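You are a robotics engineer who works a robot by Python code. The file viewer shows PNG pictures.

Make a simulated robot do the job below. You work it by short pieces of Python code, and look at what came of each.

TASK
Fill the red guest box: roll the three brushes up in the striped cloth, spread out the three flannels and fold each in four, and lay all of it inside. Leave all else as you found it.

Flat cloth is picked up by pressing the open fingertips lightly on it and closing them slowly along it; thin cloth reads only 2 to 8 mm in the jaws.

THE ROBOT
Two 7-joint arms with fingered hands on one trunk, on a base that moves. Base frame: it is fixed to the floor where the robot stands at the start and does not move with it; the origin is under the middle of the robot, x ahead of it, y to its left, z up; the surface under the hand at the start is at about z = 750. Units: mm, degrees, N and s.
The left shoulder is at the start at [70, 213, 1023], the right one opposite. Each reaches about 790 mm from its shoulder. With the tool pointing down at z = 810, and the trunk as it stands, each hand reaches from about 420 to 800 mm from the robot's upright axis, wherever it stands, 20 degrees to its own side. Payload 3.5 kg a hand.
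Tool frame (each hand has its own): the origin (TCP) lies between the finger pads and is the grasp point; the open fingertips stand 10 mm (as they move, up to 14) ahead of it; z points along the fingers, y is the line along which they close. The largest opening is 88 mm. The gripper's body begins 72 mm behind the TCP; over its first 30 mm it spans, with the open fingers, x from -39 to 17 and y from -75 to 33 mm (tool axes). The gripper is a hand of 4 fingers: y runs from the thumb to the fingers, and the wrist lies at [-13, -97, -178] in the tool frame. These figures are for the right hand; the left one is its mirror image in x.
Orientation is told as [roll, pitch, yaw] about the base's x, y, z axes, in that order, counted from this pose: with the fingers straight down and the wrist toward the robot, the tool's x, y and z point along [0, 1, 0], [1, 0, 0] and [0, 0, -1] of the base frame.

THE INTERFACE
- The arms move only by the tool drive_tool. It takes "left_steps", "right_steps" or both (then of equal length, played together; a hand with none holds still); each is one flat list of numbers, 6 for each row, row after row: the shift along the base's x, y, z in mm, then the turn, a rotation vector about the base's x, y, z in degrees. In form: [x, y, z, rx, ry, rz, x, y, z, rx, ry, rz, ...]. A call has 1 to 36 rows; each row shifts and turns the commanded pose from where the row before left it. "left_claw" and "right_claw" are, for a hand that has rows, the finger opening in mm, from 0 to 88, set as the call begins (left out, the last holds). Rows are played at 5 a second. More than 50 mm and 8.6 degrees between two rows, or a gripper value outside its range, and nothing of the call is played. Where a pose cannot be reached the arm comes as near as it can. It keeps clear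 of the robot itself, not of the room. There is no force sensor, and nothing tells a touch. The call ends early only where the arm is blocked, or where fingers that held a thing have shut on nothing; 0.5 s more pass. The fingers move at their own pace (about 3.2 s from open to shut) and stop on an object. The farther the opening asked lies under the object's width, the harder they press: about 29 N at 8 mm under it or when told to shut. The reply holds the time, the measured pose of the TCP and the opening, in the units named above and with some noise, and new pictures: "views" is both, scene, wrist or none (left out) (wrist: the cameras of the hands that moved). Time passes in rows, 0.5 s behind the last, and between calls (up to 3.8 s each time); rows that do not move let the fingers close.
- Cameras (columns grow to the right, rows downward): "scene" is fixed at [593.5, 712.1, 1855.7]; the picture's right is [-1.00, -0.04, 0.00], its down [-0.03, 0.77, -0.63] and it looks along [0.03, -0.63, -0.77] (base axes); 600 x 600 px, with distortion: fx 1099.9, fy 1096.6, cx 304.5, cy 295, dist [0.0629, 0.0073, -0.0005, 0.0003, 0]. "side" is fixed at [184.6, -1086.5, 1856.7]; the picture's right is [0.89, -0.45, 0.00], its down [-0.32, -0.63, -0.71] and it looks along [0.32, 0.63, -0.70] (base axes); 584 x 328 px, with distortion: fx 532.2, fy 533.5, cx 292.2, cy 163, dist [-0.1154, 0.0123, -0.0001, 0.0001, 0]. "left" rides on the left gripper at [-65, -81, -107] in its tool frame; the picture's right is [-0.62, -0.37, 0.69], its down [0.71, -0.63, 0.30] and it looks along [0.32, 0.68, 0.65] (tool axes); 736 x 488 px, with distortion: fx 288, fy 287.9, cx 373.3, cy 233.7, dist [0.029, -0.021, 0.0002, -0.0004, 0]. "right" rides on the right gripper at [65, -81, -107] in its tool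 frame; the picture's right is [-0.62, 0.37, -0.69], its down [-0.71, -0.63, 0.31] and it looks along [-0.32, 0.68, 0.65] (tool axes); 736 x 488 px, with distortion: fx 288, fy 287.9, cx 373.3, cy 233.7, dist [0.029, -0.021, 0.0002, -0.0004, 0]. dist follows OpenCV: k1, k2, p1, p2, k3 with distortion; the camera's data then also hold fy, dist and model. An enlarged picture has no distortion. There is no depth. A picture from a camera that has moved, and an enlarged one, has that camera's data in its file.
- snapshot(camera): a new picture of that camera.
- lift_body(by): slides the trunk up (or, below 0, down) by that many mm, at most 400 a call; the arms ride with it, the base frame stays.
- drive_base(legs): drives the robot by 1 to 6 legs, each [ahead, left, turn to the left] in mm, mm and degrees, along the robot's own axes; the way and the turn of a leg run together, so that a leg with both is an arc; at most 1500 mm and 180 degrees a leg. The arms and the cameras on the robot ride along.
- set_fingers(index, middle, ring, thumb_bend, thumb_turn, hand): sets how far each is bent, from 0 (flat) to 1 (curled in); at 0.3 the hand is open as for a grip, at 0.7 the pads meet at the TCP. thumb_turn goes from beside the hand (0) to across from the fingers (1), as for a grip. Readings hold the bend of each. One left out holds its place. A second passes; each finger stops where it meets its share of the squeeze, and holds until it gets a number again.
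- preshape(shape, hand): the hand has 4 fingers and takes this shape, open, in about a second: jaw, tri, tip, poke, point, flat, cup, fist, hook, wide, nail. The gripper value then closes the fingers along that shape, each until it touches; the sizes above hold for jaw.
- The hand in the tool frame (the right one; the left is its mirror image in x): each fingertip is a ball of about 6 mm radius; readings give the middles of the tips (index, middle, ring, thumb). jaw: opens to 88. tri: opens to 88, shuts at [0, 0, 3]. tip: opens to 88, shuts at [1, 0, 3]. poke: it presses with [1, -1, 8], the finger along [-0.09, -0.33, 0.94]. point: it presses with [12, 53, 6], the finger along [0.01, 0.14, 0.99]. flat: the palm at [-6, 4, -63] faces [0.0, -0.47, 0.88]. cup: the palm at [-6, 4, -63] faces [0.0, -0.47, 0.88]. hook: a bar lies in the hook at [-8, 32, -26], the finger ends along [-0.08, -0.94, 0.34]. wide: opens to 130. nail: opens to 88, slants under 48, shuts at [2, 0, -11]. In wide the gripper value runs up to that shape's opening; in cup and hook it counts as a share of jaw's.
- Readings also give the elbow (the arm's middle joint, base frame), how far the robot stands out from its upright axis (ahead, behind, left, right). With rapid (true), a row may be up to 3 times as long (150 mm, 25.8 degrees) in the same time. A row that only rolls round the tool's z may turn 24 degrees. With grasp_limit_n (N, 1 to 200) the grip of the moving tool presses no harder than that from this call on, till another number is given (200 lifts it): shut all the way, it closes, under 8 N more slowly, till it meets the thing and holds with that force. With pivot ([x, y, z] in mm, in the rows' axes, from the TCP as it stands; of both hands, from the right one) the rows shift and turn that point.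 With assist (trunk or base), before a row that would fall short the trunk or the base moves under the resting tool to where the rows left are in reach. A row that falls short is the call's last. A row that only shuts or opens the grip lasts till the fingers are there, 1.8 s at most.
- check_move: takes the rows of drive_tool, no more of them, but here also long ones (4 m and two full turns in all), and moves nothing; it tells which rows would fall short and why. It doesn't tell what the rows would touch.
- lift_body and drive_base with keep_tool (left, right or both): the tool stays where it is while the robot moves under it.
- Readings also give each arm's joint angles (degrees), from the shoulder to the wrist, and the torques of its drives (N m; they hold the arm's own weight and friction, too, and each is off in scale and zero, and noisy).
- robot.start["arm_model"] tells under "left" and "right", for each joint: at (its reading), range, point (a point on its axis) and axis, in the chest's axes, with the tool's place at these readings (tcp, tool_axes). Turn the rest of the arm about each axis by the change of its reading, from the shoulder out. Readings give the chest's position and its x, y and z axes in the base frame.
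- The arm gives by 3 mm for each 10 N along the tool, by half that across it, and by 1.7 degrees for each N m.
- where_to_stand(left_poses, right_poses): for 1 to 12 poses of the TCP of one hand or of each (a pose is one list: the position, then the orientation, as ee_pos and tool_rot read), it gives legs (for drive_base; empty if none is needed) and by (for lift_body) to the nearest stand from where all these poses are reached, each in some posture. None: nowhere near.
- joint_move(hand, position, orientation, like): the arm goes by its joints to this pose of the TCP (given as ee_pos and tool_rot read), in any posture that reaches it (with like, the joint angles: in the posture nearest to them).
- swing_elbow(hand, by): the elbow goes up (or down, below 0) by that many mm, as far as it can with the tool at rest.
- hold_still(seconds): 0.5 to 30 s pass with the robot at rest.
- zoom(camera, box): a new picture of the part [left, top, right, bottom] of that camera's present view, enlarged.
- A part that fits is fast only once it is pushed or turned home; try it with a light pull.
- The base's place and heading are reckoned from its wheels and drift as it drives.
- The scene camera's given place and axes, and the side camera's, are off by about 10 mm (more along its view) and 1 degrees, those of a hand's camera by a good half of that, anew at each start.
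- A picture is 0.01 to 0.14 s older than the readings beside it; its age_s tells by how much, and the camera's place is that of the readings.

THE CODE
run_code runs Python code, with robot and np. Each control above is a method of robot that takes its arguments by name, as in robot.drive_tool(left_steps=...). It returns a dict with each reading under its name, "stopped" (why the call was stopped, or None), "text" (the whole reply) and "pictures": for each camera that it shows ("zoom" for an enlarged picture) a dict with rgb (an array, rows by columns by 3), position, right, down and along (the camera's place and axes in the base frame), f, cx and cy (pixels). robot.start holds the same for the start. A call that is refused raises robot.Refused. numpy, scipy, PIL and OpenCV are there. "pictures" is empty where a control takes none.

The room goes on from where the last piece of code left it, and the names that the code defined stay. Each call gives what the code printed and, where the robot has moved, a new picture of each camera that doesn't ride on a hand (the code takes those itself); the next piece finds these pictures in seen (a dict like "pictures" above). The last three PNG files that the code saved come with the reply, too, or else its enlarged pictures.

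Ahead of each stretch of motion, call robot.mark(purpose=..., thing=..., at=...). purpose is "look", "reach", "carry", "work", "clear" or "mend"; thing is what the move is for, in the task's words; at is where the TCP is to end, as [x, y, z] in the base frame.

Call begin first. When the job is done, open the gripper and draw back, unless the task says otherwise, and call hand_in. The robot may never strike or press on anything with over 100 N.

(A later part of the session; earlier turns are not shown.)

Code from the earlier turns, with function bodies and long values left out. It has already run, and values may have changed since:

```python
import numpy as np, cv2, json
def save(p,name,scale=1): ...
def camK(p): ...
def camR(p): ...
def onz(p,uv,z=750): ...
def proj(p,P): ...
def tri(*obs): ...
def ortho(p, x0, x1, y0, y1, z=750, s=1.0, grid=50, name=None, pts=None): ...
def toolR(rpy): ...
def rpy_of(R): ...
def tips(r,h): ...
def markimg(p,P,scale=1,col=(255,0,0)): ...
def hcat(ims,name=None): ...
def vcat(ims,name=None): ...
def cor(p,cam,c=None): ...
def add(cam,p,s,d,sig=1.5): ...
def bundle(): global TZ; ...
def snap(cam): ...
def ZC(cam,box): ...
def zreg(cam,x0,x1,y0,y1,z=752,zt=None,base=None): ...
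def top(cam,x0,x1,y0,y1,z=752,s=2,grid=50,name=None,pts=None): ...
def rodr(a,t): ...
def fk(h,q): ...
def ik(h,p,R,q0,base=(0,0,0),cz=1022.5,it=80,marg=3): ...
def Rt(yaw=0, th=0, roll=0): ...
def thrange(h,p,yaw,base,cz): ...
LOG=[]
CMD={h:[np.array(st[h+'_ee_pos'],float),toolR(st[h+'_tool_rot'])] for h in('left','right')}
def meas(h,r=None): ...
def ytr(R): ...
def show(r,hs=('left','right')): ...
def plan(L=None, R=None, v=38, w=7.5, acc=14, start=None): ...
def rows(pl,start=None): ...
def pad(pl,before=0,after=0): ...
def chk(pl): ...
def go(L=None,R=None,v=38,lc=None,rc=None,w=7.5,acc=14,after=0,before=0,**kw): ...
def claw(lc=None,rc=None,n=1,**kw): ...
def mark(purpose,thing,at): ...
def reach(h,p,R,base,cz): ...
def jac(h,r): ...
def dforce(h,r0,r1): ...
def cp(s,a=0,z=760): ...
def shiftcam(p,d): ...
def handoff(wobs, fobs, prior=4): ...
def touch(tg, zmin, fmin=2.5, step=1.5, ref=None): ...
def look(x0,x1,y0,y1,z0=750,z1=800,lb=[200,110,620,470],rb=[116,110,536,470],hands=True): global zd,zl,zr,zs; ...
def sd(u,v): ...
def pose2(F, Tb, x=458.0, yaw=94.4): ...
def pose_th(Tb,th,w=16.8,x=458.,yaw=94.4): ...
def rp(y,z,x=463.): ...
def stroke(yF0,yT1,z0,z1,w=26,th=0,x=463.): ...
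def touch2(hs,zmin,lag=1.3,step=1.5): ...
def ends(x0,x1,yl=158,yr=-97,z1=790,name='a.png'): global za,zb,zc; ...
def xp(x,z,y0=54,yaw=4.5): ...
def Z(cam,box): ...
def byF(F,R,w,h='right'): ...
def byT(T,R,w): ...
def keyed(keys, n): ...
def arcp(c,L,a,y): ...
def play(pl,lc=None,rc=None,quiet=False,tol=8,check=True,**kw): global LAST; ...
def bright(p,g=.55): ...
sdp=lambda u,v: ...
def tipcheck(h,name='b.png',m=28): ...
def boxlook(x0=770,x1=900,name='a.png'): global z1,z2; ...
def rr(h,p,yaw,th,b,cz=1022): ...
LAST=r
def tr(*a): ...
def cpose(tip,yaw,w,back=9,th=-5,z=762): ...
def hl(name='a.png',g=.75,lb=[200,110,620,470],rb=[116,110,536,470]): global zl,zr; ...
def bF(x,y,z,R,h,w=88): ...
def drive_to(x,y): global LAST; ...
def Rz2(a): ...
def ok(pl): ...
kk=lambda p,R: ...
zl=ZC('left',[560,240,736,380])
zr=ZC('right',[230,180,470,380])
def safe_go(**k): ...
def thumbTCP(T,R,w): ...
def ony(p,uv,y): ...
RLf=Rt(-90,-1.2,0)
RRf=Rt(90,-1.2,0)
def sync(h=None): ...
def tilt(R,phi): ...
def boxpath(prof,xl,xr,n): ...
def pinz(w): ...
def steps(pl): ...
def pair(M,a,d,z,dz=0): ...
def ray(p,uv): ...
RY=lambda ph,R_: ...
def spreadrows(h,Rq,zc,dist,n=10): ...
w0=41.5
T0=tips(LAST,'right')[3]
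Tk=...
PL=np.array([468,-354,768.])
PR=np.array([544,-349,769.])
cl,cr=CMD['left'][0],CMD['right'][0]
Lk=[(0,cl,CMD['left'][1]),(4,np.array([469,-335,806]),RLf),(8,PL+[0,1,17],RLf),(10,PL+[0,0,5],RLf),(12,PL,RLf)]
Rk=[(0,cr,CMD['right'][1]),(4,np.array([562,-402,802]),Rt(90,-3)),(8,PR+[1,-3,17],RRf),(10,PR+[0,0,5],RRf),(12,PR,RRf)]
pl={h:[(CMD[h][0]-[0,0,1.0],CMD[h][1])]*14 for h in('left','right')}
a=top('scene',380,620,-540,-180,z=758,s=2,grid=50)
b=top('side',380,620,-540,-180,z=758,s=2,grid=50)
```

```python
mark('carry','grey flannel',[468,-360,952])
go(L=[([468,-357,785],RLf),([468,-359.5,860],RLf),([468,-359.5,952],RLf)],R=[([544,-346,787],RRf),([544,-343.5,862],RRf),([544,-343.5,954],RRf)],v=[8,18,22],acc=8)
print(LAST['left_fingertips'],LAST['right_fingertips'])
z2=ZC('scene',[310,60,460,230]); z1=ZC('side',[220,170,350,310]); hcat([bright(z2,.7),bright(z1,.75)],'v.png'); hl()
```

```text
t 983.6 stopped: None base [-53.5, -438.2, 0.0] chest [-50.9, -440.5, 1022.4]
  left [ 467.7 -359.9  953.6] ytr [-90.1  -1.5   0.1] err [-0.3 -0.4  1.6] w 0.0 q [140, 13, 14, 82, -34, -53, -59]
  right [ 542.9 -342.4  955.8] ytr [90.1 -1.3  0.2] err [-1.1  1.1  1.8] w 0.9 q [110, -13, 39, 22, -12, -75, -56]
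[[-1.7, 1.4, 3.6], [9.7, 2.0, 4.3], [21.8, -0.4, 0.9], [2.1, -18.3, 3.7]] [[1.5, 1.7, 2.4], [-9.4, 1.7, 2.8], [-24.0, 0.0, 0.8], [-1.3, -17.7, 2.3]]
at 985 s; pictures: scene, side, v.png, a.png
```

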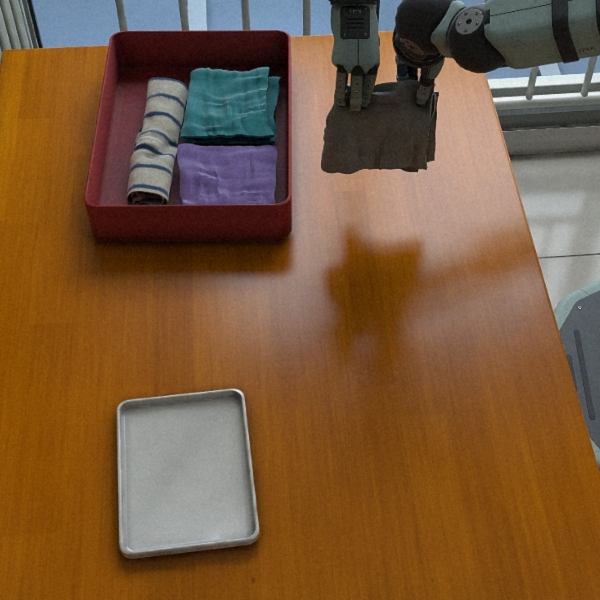

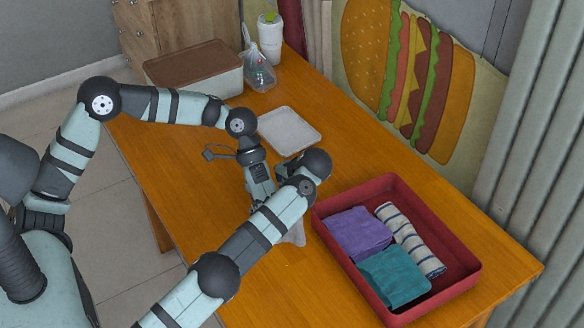

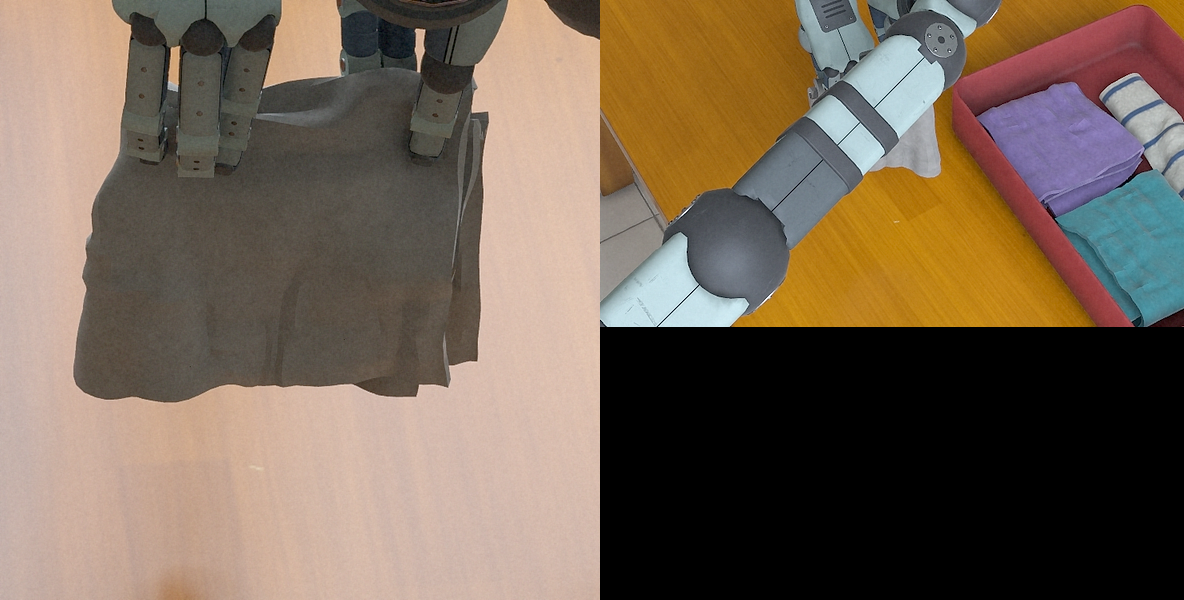

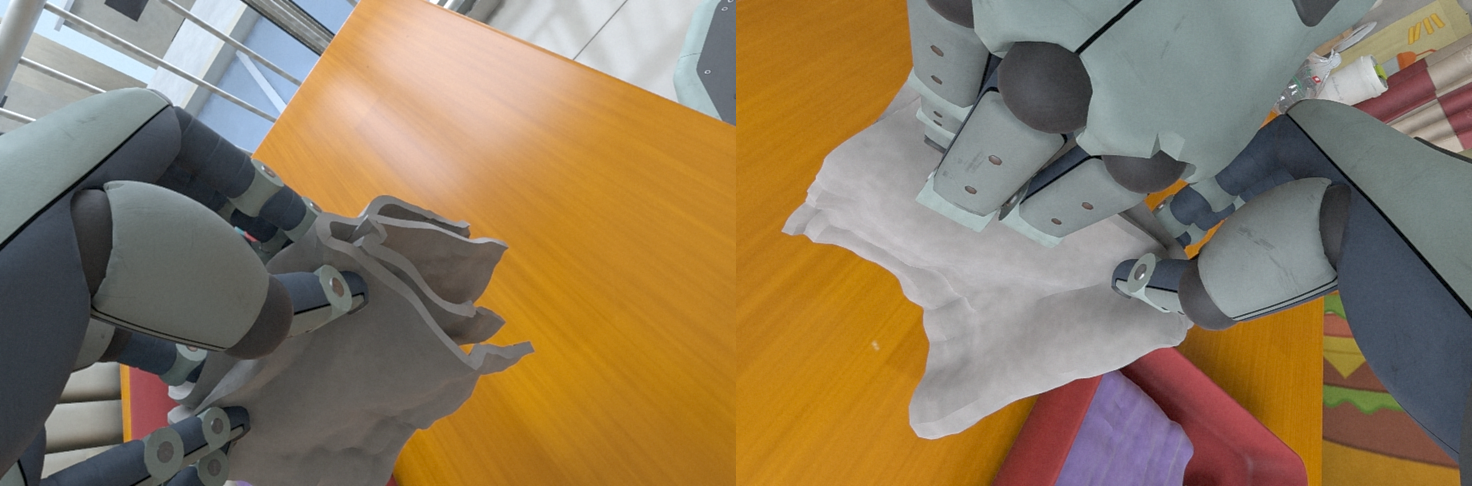

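```python
print('top outer near',tr((zl,(532,348)),(z2,(449,386))))
print('top inner near',tr((zl,(503,320)),(z2,(417,396))))
print('bot inner near',tr((zl,(507,245)),(z2,(478,361))))
print('bot outer near',tr((zl,(469,228)),(zr,(785-736,230))))
print('bot far',tr((zr,(925-736,435)),(z1,(935-600,177))))
print('top far',[np.round(ony(z2,(85,395),y)) for y in(-300,-320,-340)])
s1=ZC('scene',[170,60,295,215]); s2=ZC('side',[320,195,445,315]); hcat([bright(s1,.7),bright(s2,.75)],'v.png')
for l in LOG:
    if 850<l['time']<900 : print(l['time'],l['left_ee_pos'],l['left_tool_rot'],l['left_width'],l['right_ee_pos'],l['right_width'],l['robot x, y, heading'])
```

```text
top outer near (array([ 455. , -312.4,  867.8]), [0.2, 0.2])
top inner near (array([ 464.1, -332.7,  843.2]), [0.6, 0.6])
bot inner near (array([ 439.4, -362.4,  833.3]), [1.0, 1.0])
bot outer near (array([ 448.1, -384.9,  833.8]), [1.9, 1.9])
bot far (array([ 549.5, -419.5,  839.3]), [0.7, 0.7])
top far [array([ 586., -300.,  873.]), array([ 586., -320.,  853.]), array([ 586., -340.,  834.])]
852.7 [682.6, -551.6, 777.2] [0.2, 9.0, -90.2] 64.7 [757.2, -551.0, 777.5] 60.9 [123.7, -476.8, -0.1]
853.4 [681.9, -551.0, 776.4] [0.2, 9.0, -90.2] 63.2 [757.7, -550.5, 775.8] 60.3 [123.7, -476.8, -0.1]
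854.1 [682.6, -551.0, 775.3] [0.2, 9.1, -90.2] 61.8 [757.9, -550.4, 774.4] 60.6 [123.7, -476.8, -0.1]
854.9 [682.7, -551.1, 775.2] [0.2, 9.1, -90.2] 61.2 [757.1, -550.1, 773.4] 62.9 [123.7, -476.8, -0.1]
857.8 [682.4, -539.4, 777.0] [0.2, 8.9, -90.2] 1.4 [757.4, -536.9, 775.6] 9.9 [123.7, -476.8, -0.1]
860.0 [683.1, -599.7, 795.8] [0.1, 8.9, -90.2] 1.2 [758.1, -598.9, 793.7] 9.6 [123.7, -476.8, -0.1]
862.7 [681.8, -592.0, 784.4] [0.1, 8.9, -90.2] 46.4 [757.9, -591.6, 782.7] 46.1 [123.7, -476.8, -0.1]
865.8 [684.0, -520.1, 827.0] [0.2, -8.9, -90.0] 46.4 [758.0, -521.0, 826.3] 45.8 [123.7, -476.8, -0.1]
869.1 [683.6, -512.5, 774.2] [0.2, -8.9, -90.0] 46.1 [761.2, -516.1, 774.8] 46.4 [123.7, -476.8, -0.1]
869.7 [684.1, -512.1, 773.0] [0.2, -9.0, -90.0] 46.1 [760.5, -516.8, 773.0] 45.5 [123.7, -476.8, -0.1]
870.2 [684.0, -512.0, 771.9] [0.2, -9.0, -90.0] 46.1 [760.7, -516.5, 772.1] 45.5 [123.7, -476.8, -0.1]
871.0 [684.1, -511.4, 771.0] [0.2, -9.0, -90.0] 47.3 [760.4, -516.1, 771.6] 47.3 [123.7, -476.8, -0.1]
874.1 [684.5, -525.1, 773.2] [0.2, -9.2, -89.9] 2.9 [759.8, -527.5, 774.0] 1.4 [123.7, -476.8, -0.1]
877.5 [684.4, -546.8, 925.3] [-0.1, -1.2, -89.8] 2.6 [760.1, -547.0, 925.9] 0.0 [123.7, -476.8, -0.1]
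883.7 [682.2, -386.3, 925.6] [-0.3, 24.7, -90.2] 1.7 [757.3, -384.0, 926.2] 0.0 [123.7, -476.8, -0.1]
889.6 [684.1, -592.7, 786.0] [-0.2, 8.9, -89.8] 0.0 [759.2, -591.2, 785.8] 0.0 [123.7, -476.8, -0.1]
890.4 [684.2, -597.9, 779.3] [-0.2, 6.9, -89.9] 0.0 [759.6, -596.1, 780.4] 0.0 [123.7, -476.8, -0.1]
895.0 [684.1, -596.9, 880.2] [0.0, 0.8, -89.9] 27.8 [760.9, -596.2, 880.3] 27.3 [123.7, -476.8, -0.1]
897.2 [508.2, -562.5, 879.3] [-0.1, 0.8, -90.0] 27.8 [584.7, -561.9, 879.9] 27.3 [-53.5, -438.3, 0.0]
at 985 s; pictures: v.png
```

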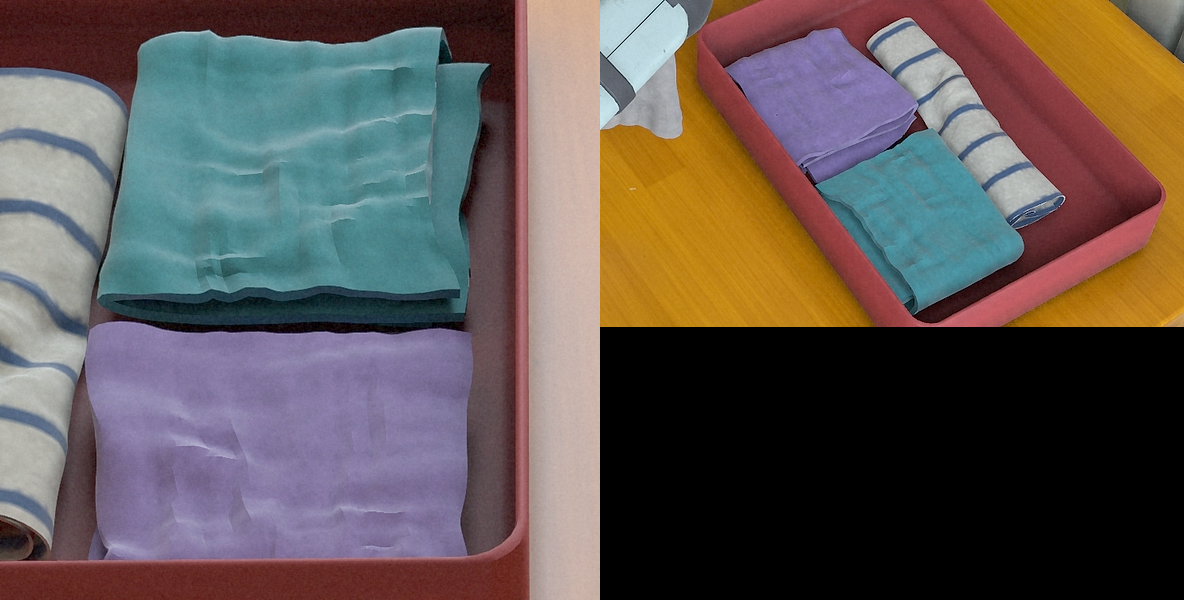

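```python
print('purple far open',tr((s1,(92,330)),(s2,(917-600,101))))
print('purple near open',tr((s1,(472,335)),(s2,(801-600,164))))
print('teal far open',tr((s1,(100,295)),(s2,(930-600,130))))
print('teal near open top',tr((s1,(459,290)),(s2,(826-600,181))))
print('teal near spine top',tr((s1,(440,28)),(s2,(913-600,298))))
print('teal far spine top',tr((s1,(148,35)),(s2,(1020-600,237))))
```

```text
purple far open (array([ 793.5, -447.6,  778.4]), [0.9, 0.9])
purple near open (array([ 656.7, -455.4,  772.3]), [3.4, 3.4])
teal far open (array([ 792.3, -476.1,  768.5]), [1.0, 1.0])
teal near open top (array([ 664.8, -481.7,  771.8]), [5.8, 5.8])
teal near spine top (array([ 671. , -621.4,  778.7]), [1.2, 1.2])
teal far spine top (array([ 786.8, -614.9,  779.5]), [0.6, 0.6])
at 985 s; pictures: none, as the robot has not moved
```

```python
mark('carry','grey flannel',[677,-593,804])
drive_to(124,-462)
def stackpath(prof,n):
    out={}
    for h,R_,dx in(('left',RLf,0),('right',RRf,76)):
        ks=[(0,CMD[h][0],CMD[h][1])]
        for k,x,y,z,p in prof:
            Rq=tilt(R_,p); ks.append((k,np.array([x+dx,y,z+(1 if h=='right' else 0)])+Rq@np.array([0,8,0]),Rq))
        out[h]=keyed(ks,n)
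    return out
prof=[(4,671,-376,940,-18),(7,677,-380,909,-26),(9,677,-392,894,-26),(11,677,-420,888,-25),(15,677,-477,878,-20),(19,677,-530,851,-15),(23,677,-567,821,-11),(25,677,-580,810,-10),(27,677,-585,804,-8)]
pl=stackpath(prof,27); steps(pl); print(robot.check_move(**rows(pl))['text'][:400])
s1=ZC('scene',[150,20,330,260]); s2=ZC('side',[290,150,470,320]); hcat([bright(s1,.7),bright(s2,.75)],'v.png')
```

```text
t 987.5 stopped: None base [124.3, -462.8, 0.0] chest [128.6, -463.9, 1022.6]
  left [ 646.8 -382.9  952.3] ytr [-90.1  -1.5   0. ] err [0. 0. 0.] w 0.0 q [140, 13, 14, 82, -34, -53, -59]
  right [ 722.6 -365.6  954.5] ytr [90.1 -1.2  0.1] err [0. 0. 0.] w 0.0 q [110, -13, 39, 22, -12, -74, -56]
left max step 15.7 max turn 5.4
right max step 15.6 max turn 5.3
every row is in reach
left fingertips at the last pose, as now bent (base frame): [[674.0, -594.0, 800.0], [687.0, -594.0, 799.0], [699.0, -592.0, 802.0], [678.0, -575.0, 802.0]]
right fingertips at the last pose, as now bent (base frame): [[749.0, -576.0, 803.0], [762.0, -576.0, 803.0], [776.0, -577.0, 805.0], [752.0, -595.0, 800.0]]
at 988 s; pictures: scene, side, v.png
```

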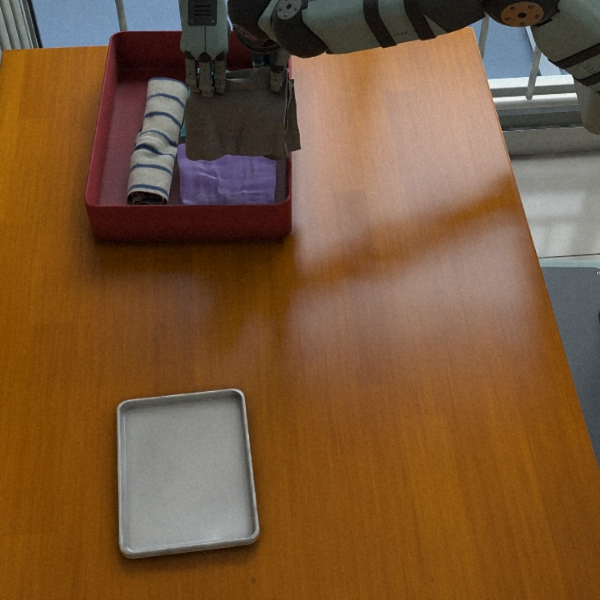

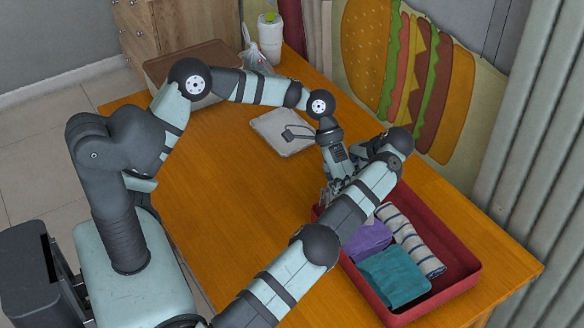

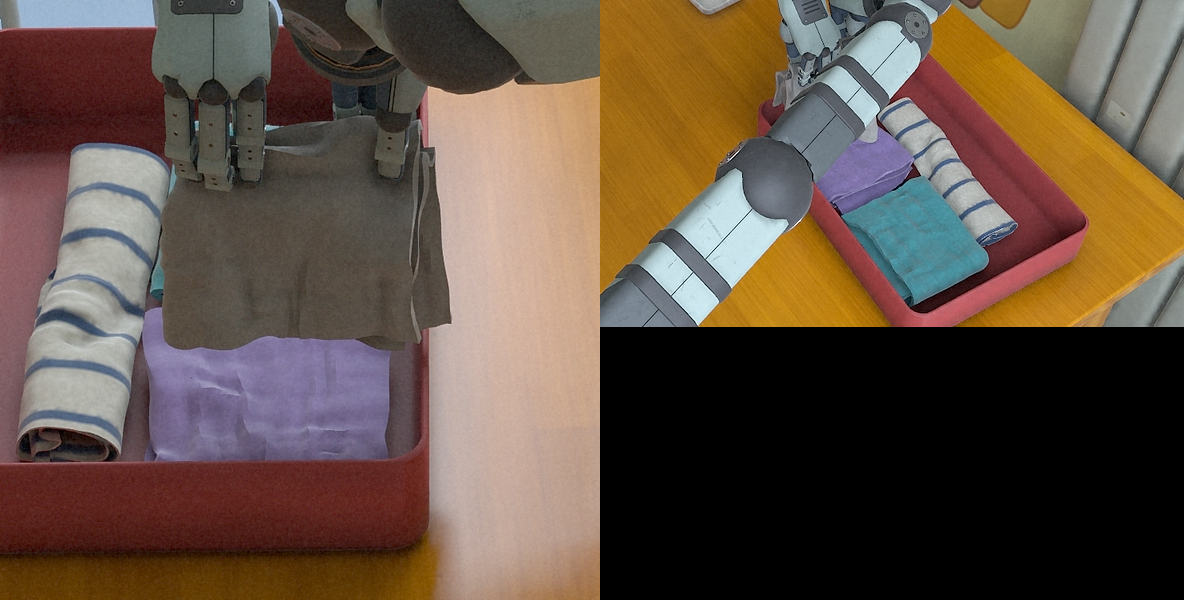

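```python
s1=ZC('scene',[150,20,330,260]); hl('a.png'); bright(s1,.7).save('v.png')
```

```text
at 988 s; pictures: a.png, v.png
```

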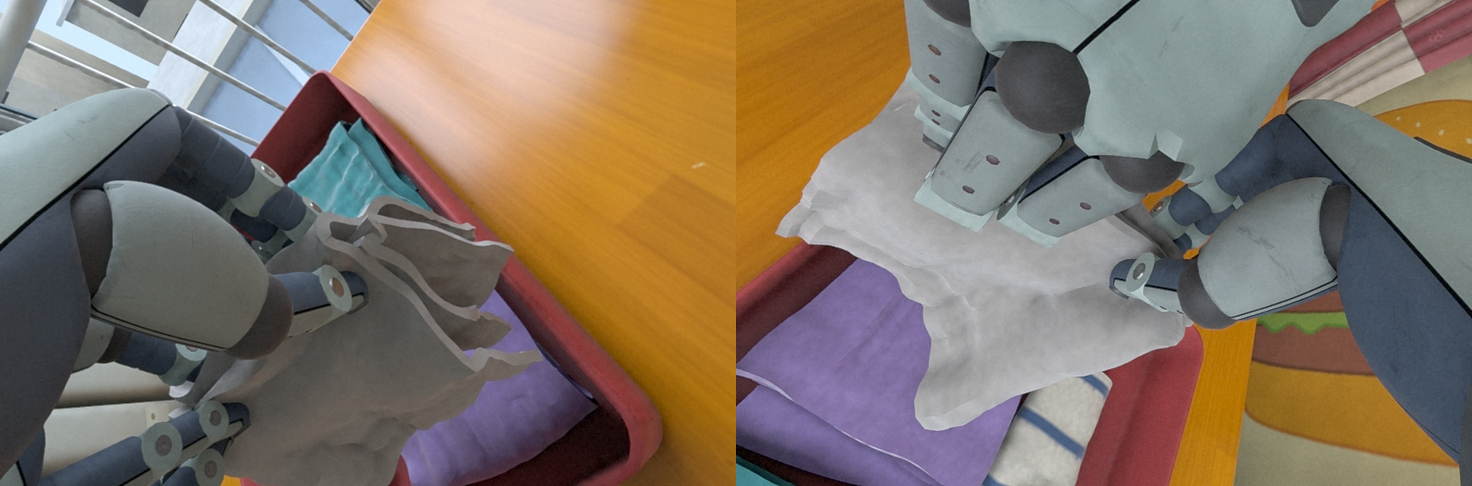

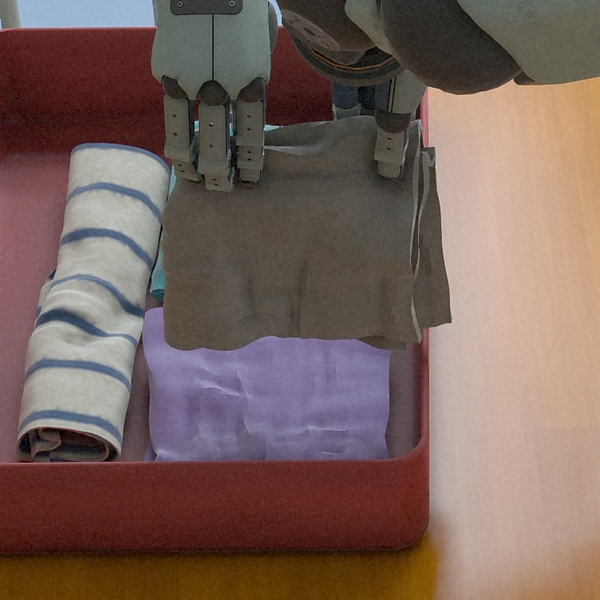

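```python
prof=[(4,677,-376,942,-18),(7,683,-380,910,-26),(9,683,-392,894,-26),(11,683,-420,888,-25),(15,682,-477,878,-20),(19,682,-530,851,-15),(23,682,-567,821,-11),(25,682,-580,810,-10),(27,682,-585,804,-8)]
pl=stackpath(prof,27); print(robot.check_move(**rows(pl))['text'][:100])
play({h:x[:18] for h,x in pl.items()})
s1=ZC('scene',[150,0,330,230]); hl('a.png'); s2=ZC('side',[300,170,470,328]); hcat([bright(s1,.7),bright(s2,.75)],'v.png')
```

```text
every row is in reach
left fingertips at the last pose, as now bent (base frame): [[679.0, -594.0, 8
t 992.5 stopped: None base [124.4, -462.8, 0.0] chest [128.3, -465.6, 1022.9]
  left [ 682.3 -528.3  856.7] ytr [-90.   15.2  -0.3] err [ 0.3 -2.4  0.2] w 0.0 q [121, -15, 19, 54, -21, -56, -50]
  right [ 756.7 -513.2  861.8] ytr [ 89.7 -17.7  -0.1] err [-1.3 -2.7 -0.1] w 0.0 q [100, 14, 49, 41, -11, -66, -82]
at 993 s; pictures: scene, side, a.png, v.png
```

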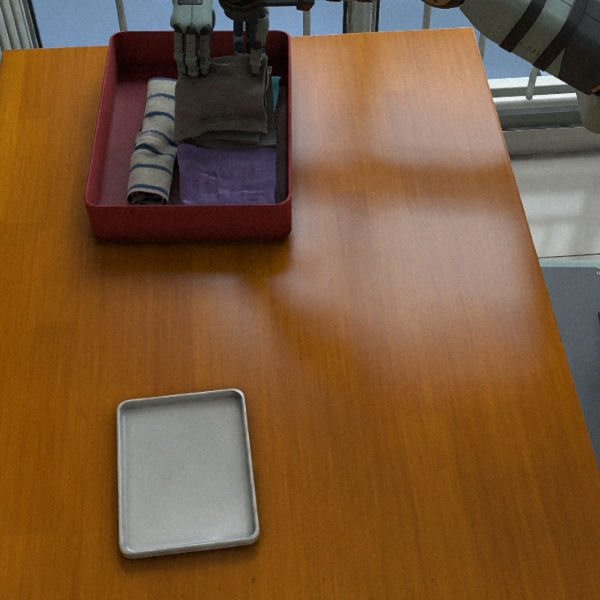

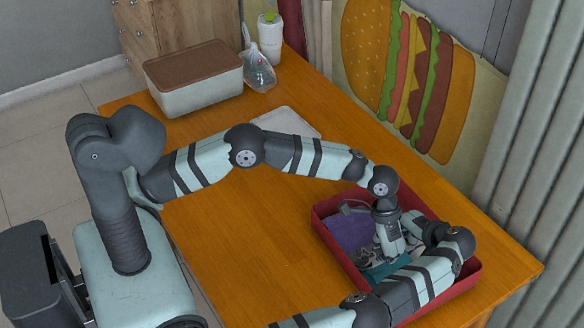

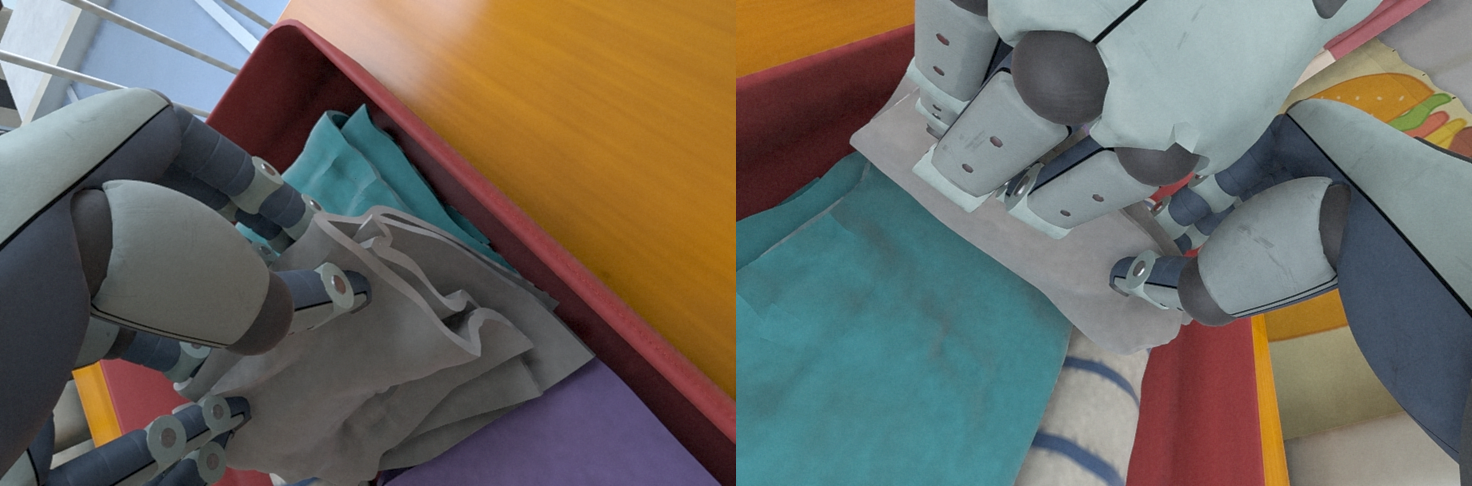

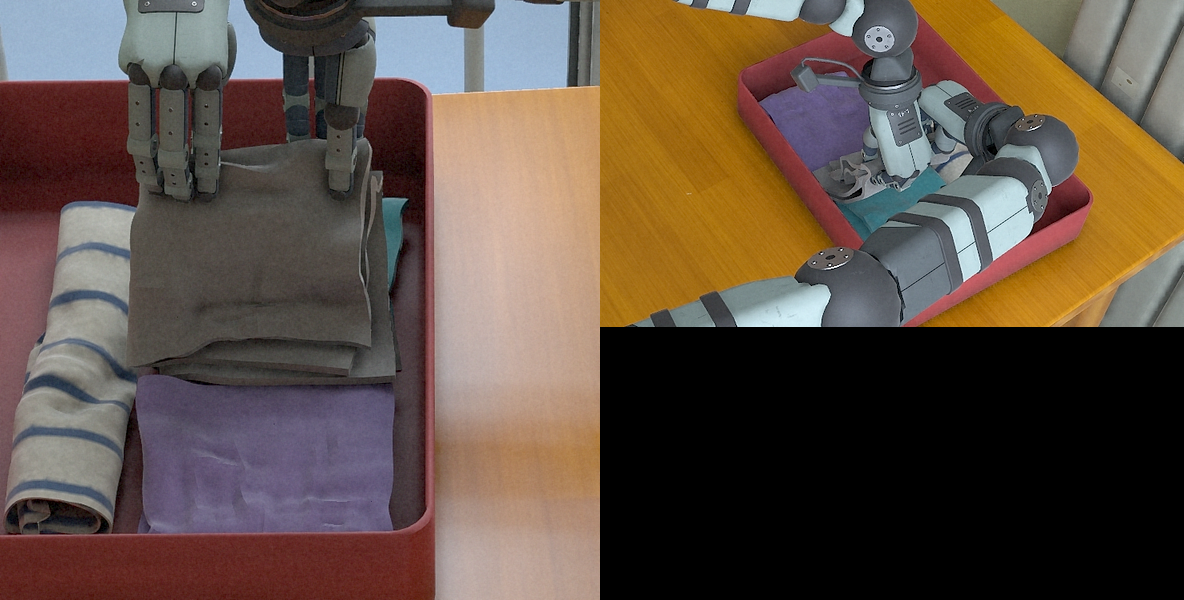

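```python
play({h:x[18:] for h,x in pl.items()})
s1=ZC('scene',[150,0,330,230]); hl('a.png'); s2=ZC('side',[300,170,470,328]); hcat([bright(s1,.7),bright(s2,.75)],'v.png')
print(LAST['left_fingertips'],LAST['right_fingertips'])
```

```text
t 994.7 stopped: None base [124.4, -462.8, 0.0] chest [128.0, -465.1, 1022.9]
  left [ 681.9 -594.2  803. ] ytr [-89.8   7.    0.1] err [-0.1 -1.3 -0.1] w 0.0 q [109, -19, 22, 45, -20, -49, -50]
  right [ 756.1 -578.8  806.2] ytr [89.8 -9.4 -0.1] err [-1.9 -1.7 -0.1] w 0.0 q [98, 16, 40, 38, -12, -68, -86]
[[-1.1, 1.8, 3.4], [8.6, 1.7, 3.8], [23.6, -1.9, 1.2], [1.1, -17.1, 2.9]] [[3.3, -1.1, 1.8], [-8.6, -0.3, 3.3], [-24.3, -1.1, 1.1], [0.3, -18.0, 3.0]]
at 995 s; pictures: scene, side, a.png, v.png
```

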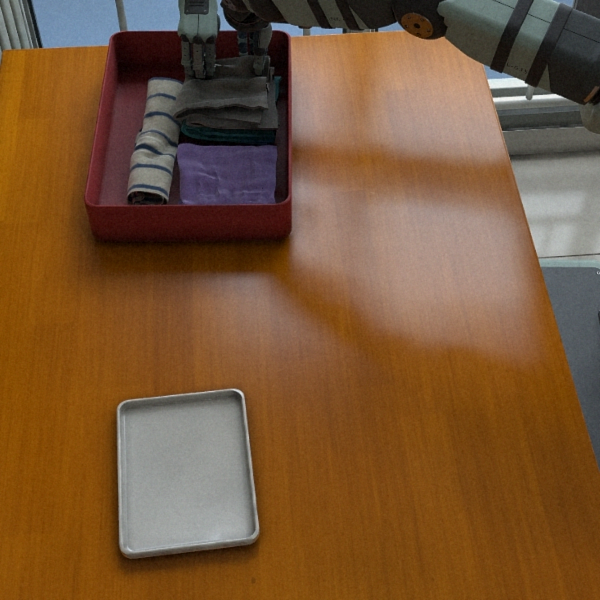

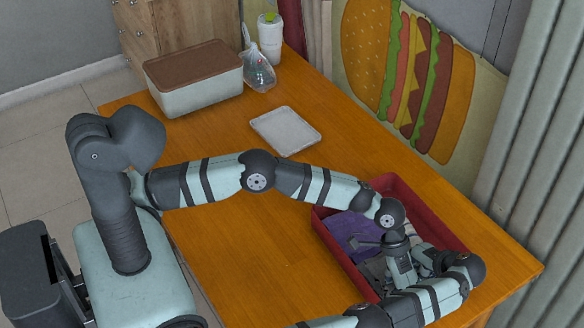

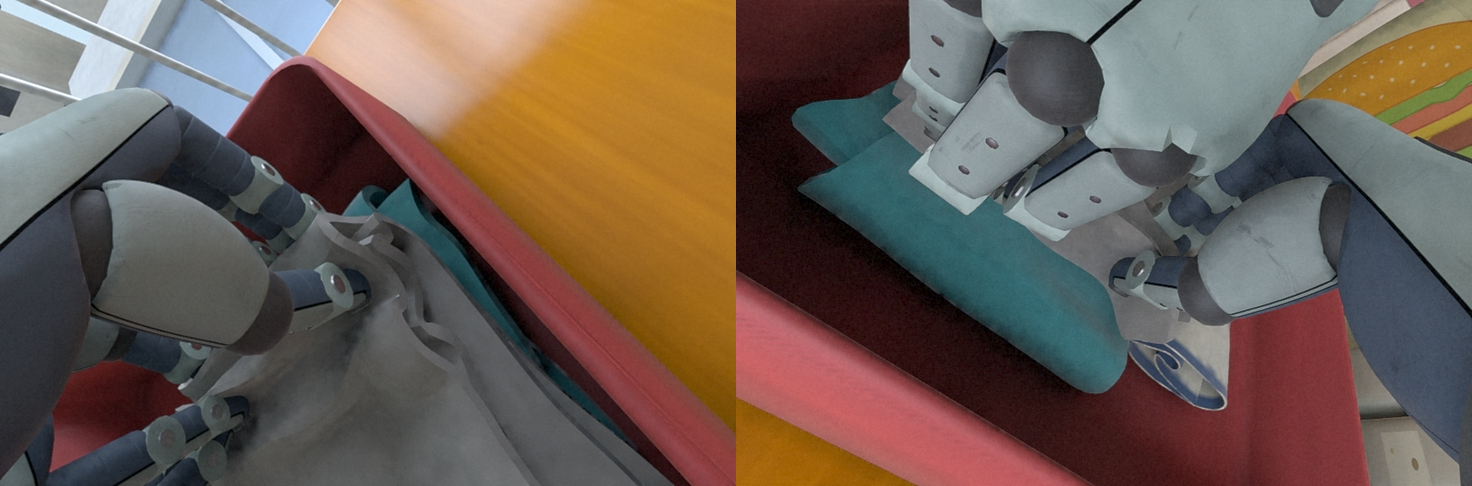

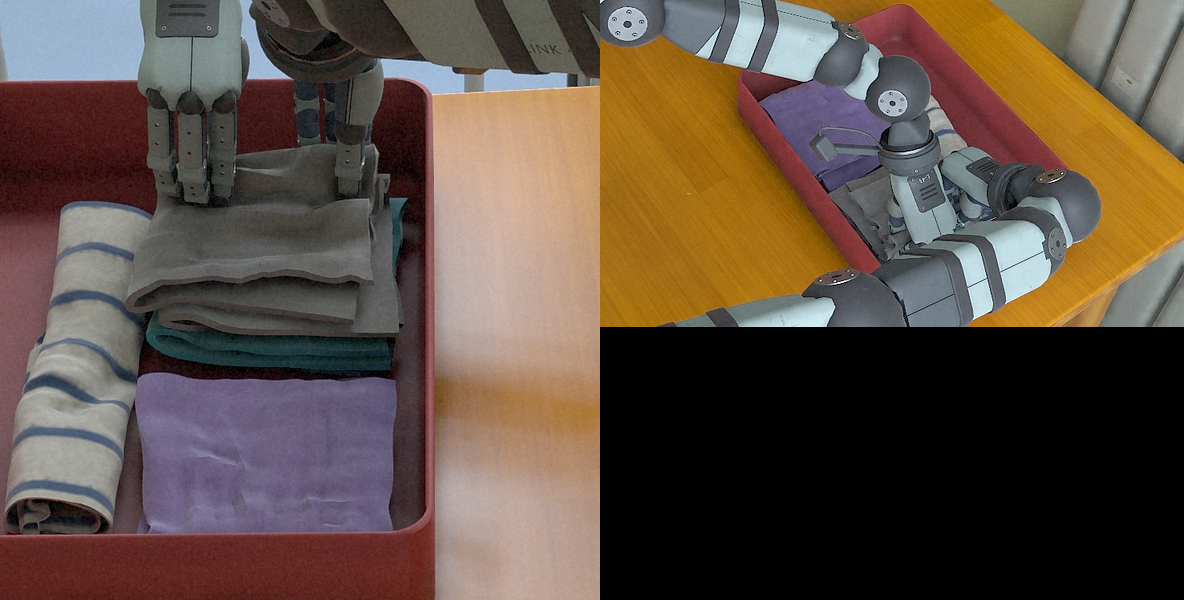

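```python
pl={}
for h,R_ in(('left',RLf),('right',RRf)):
    c=CMD[h][0]; e=np.array([c[0],-595 if h=='left' else -588,c[2]+19])
    pl[h]=keyed([(0,c,CMD[h][1]),(3,c+[0,-1,1],tilt(R_,-7)),(6,(c+e)/2+[0,0,-1],tilt(R_,-2)),(9,e,tilt(R_,4))],9)
mark('clear','grey flannel',list(np.round(pl['left'][-1][0])))
play(pl,lc=30,rc=30,grasp_limit_n=200)
s1=ZC('scene',[160,20,310,170]); hl('a.png'); s2=ZC('side',[340,220,450,328]); hcat([bright(s1,.65),bright(s2,.7)],'v.png')
print(np.round(tips(LAST,'left')),np.round(tips(LAST,'right')))
```

```text
t 997.6 stopped: None base [124.4, -462.8, 0.0] chest [128.2, -465.2, 1022.9]
  left [ 680.7 -594.7  822.2] ytr [-89.8  -5.1  -0. ] err [-1.3  0.3  0.1] w 31.3 q [111, -12, 25, 54, -27, -40, -52]
  right [ 756.9 -587.8  825.4] ytr [90.   2.7  0. ] err [-1.1  0.2  0.1] w 29.9 q [106, 11, 29, 41, -8, -68, -84]
[[ 675. -616.  821.]
 [ 690. -615.  821.]
 [ 704. -616.  824.]
 [ 681. -573.  818.]] [[ 751. -567.  821.]
 [ 767. -567.  821.]
 [ 779. -567.  824.]
 [ 757. -610.  824.]]
at 998 s; pictures: scene, side, a.png, v.png
```

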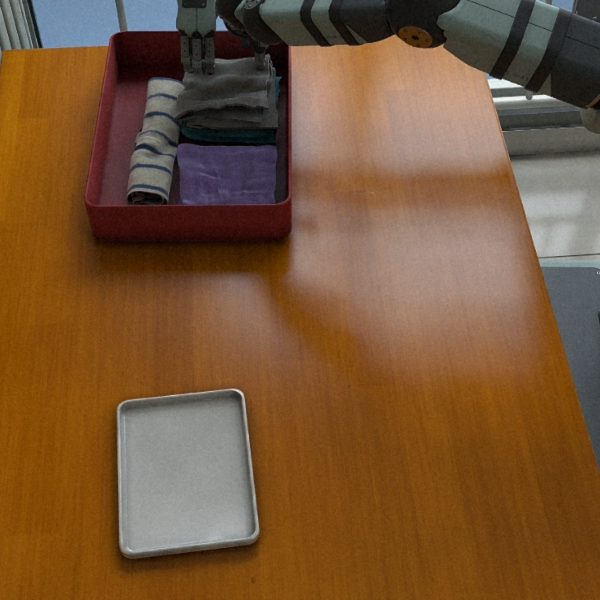

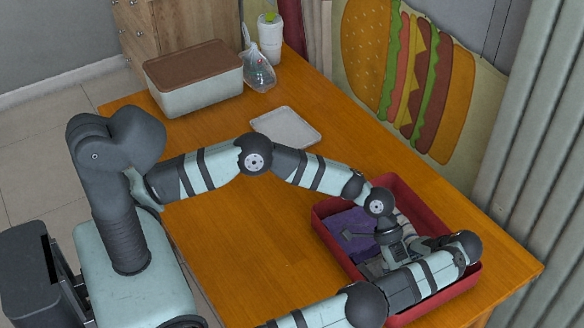

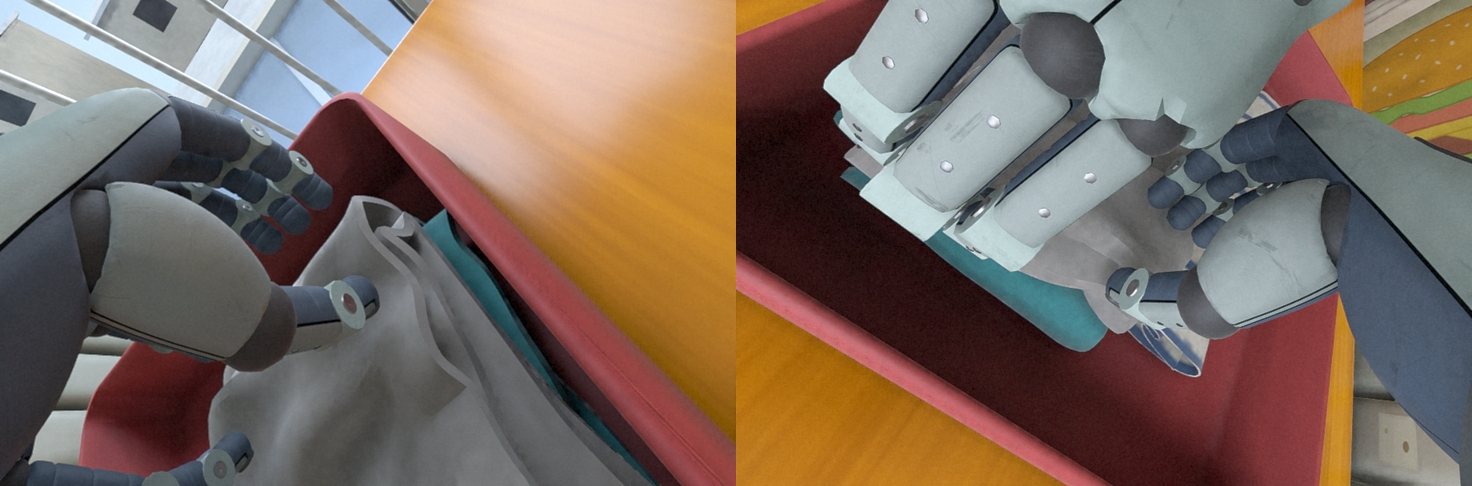

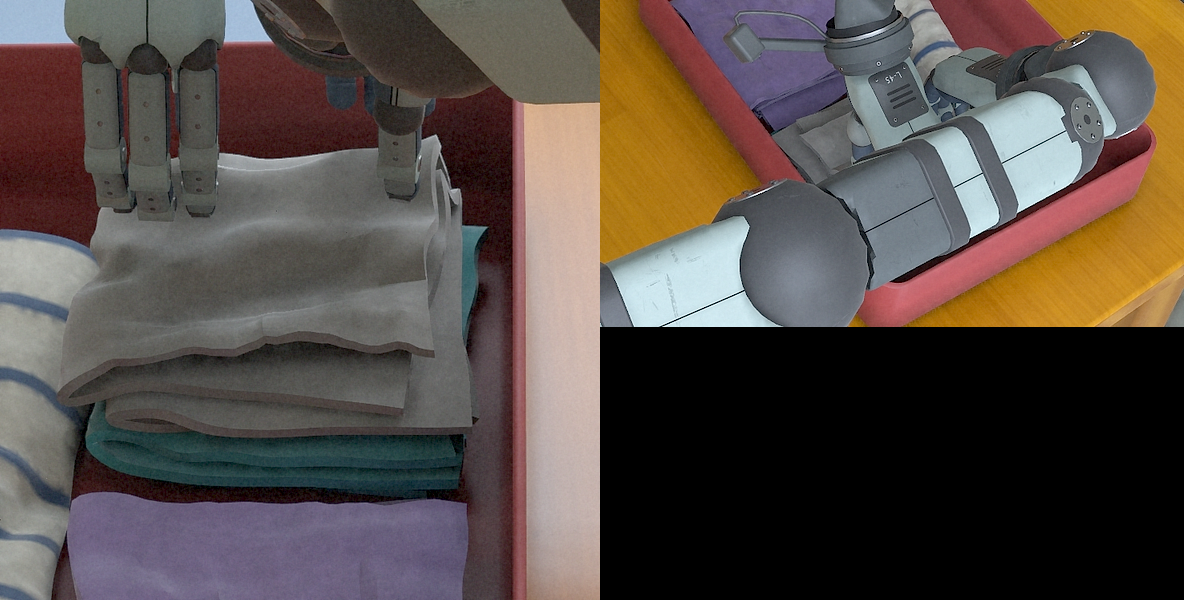

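```python
ql=ZC('left',[330,180,600,488]); bright(ql,.65).save('w.png')
print('crest near',tr((zl,(357,197)),(s1,(437,137))))
print('hump',tr((zl,(471,384)),(s1,(426,281))))
```

```text
crest near (array([ 669.2, -612.7,  808.2]), [1.9, 1.9])
hump (array([ 670. , -538. ,  803.1]), [1.4, 1.4])
at 998 s; pictures: w.png
```

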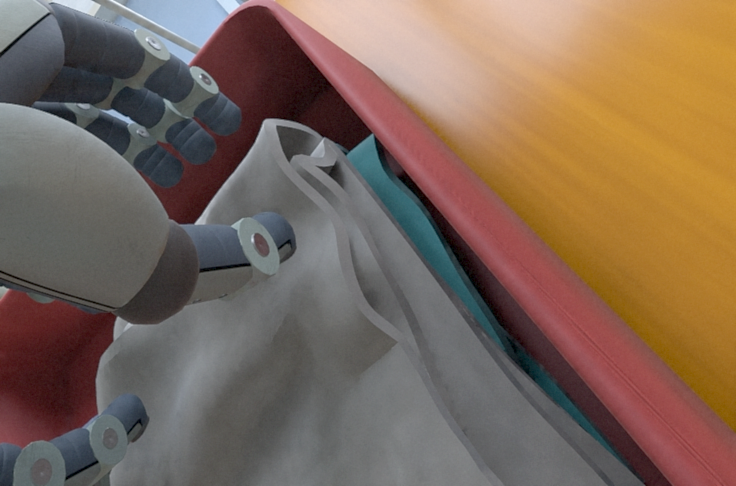

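```python
mark('clear','grey flannel',[600,-560,900])
go(L=[([682,-595,865],RLf),([600,-575,905],RLf)],R=[([758,-590,868],RRf),([678,-585,908],RRf)],v=[16,26],acc=10)
s1=ZC('scene',[160,20,310,170]); hl('a.png'); s2=ZC('side',[320,195,460,328]); hcat([bright(s1,.65),bright(s2,.7)],'v.png')
hcat([bright(snap('left'),.7),bright(snap('right'),.7)],'w.png')
```

```text
t 1000.3 stopped: None base [124.4, -462.8, 0.0] chest [127.6, -465.6, 1022.4]
  left [ 598.9 -574.8  905.1] ytr [-89.9  -1.3   0. ] err [-1.1  0.2  0.1] w 31.3 q [137, -9, 26, 84, -28, -34, -46]
  right [ 676.2 -584.7  908. ] ytr [89.8 -1.3  0.1] err [-1.8  0.3 -0. ] w 29.9 q [130, 22, 29, 77, -4, -57, -83]
at 1000 s; pictures: scene, side, a.png, v.png, w.png
```

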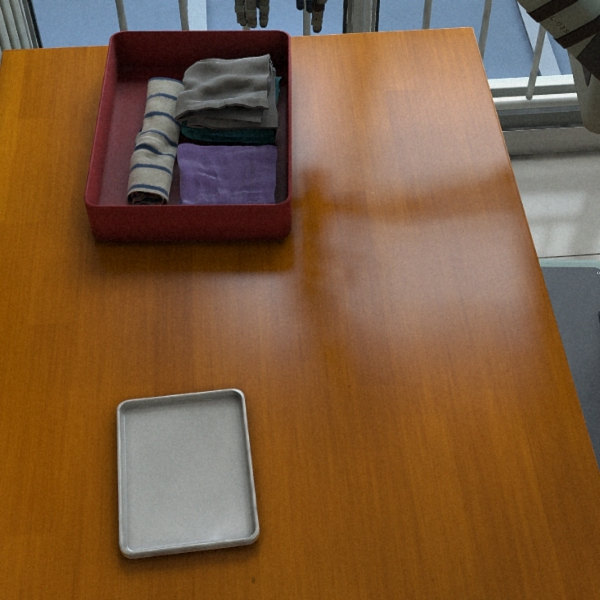

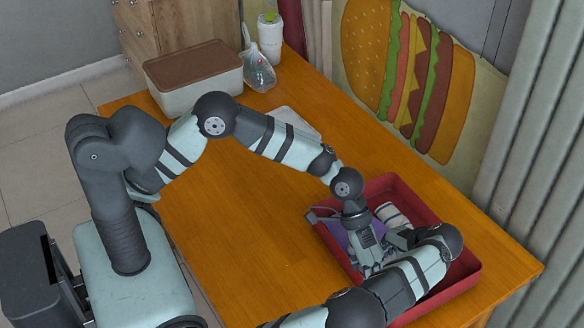

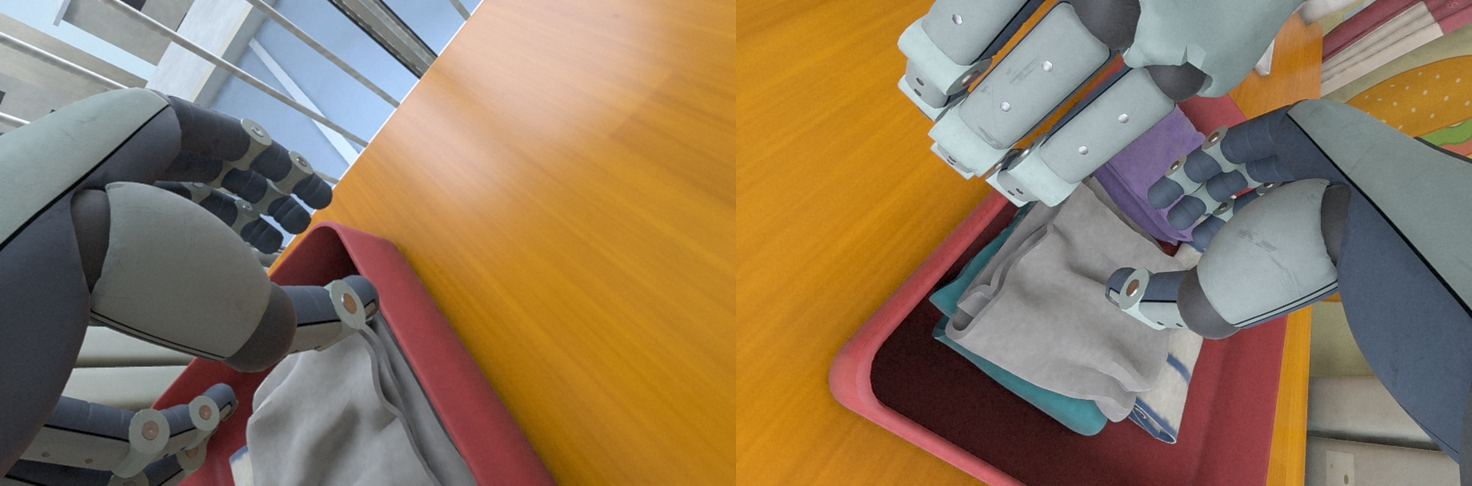

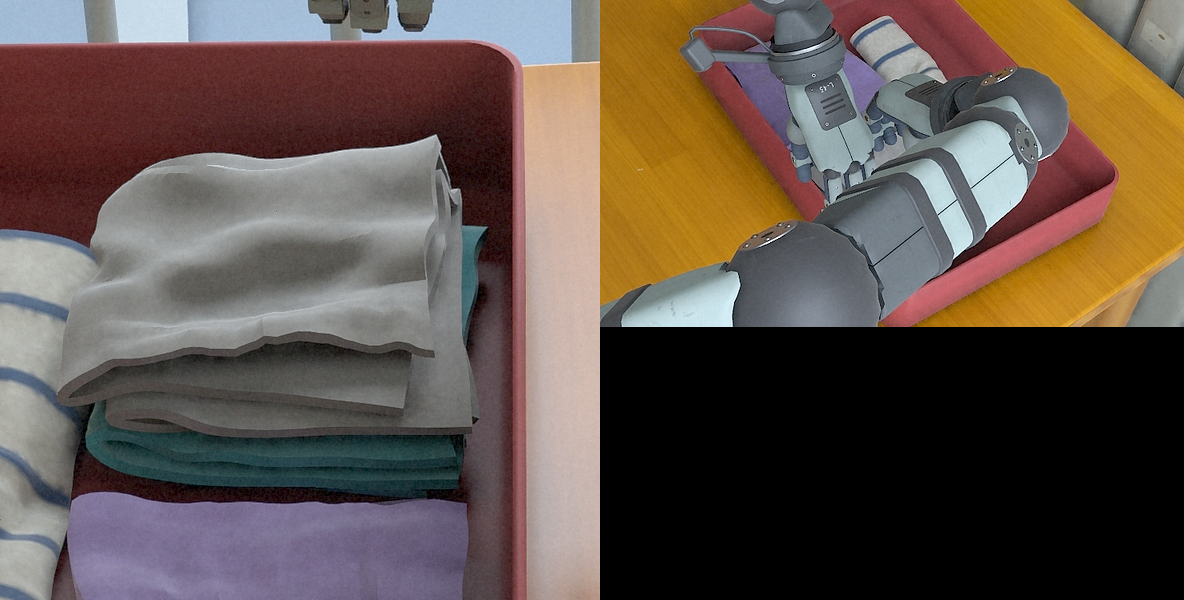

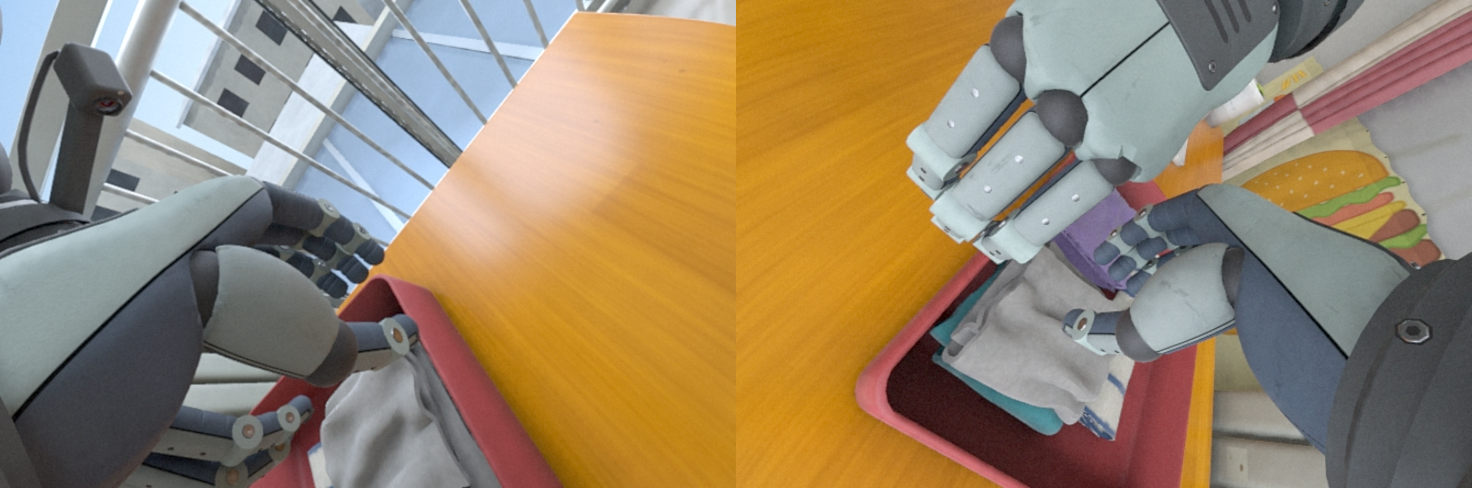

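```python
qr=ZC('right',[190,200,420,440]); ql=ZC('left',[300,330,520,488]); hcat([bright(qr,.65),bright(ql,.65)],'w.png')
for n,uv,z in(('top outer',(433,352),797),('top inner',(403,409),789),('bot inner',(472,428),783),('bot outer',(479,419),778),('top far',(62,398),795),('bot far',(108,420),780)):
    print(n,np.round(onz(s1,uv,z)))
s2=ZC('scene',[165,45,290,160]); bright(s2,.6).save('v.png')
```

```text
top outer [ 668. -508.  797.]
top inner [ 678. -486.  789.]
bot inner [ 653. -483.  783.]
bot outer [ 651. -493.  778.]
top far [ 799. -482.  795.]
bot far [ 784. -488.  780.]
at 1000 s; pictures: w.png, v.png
```

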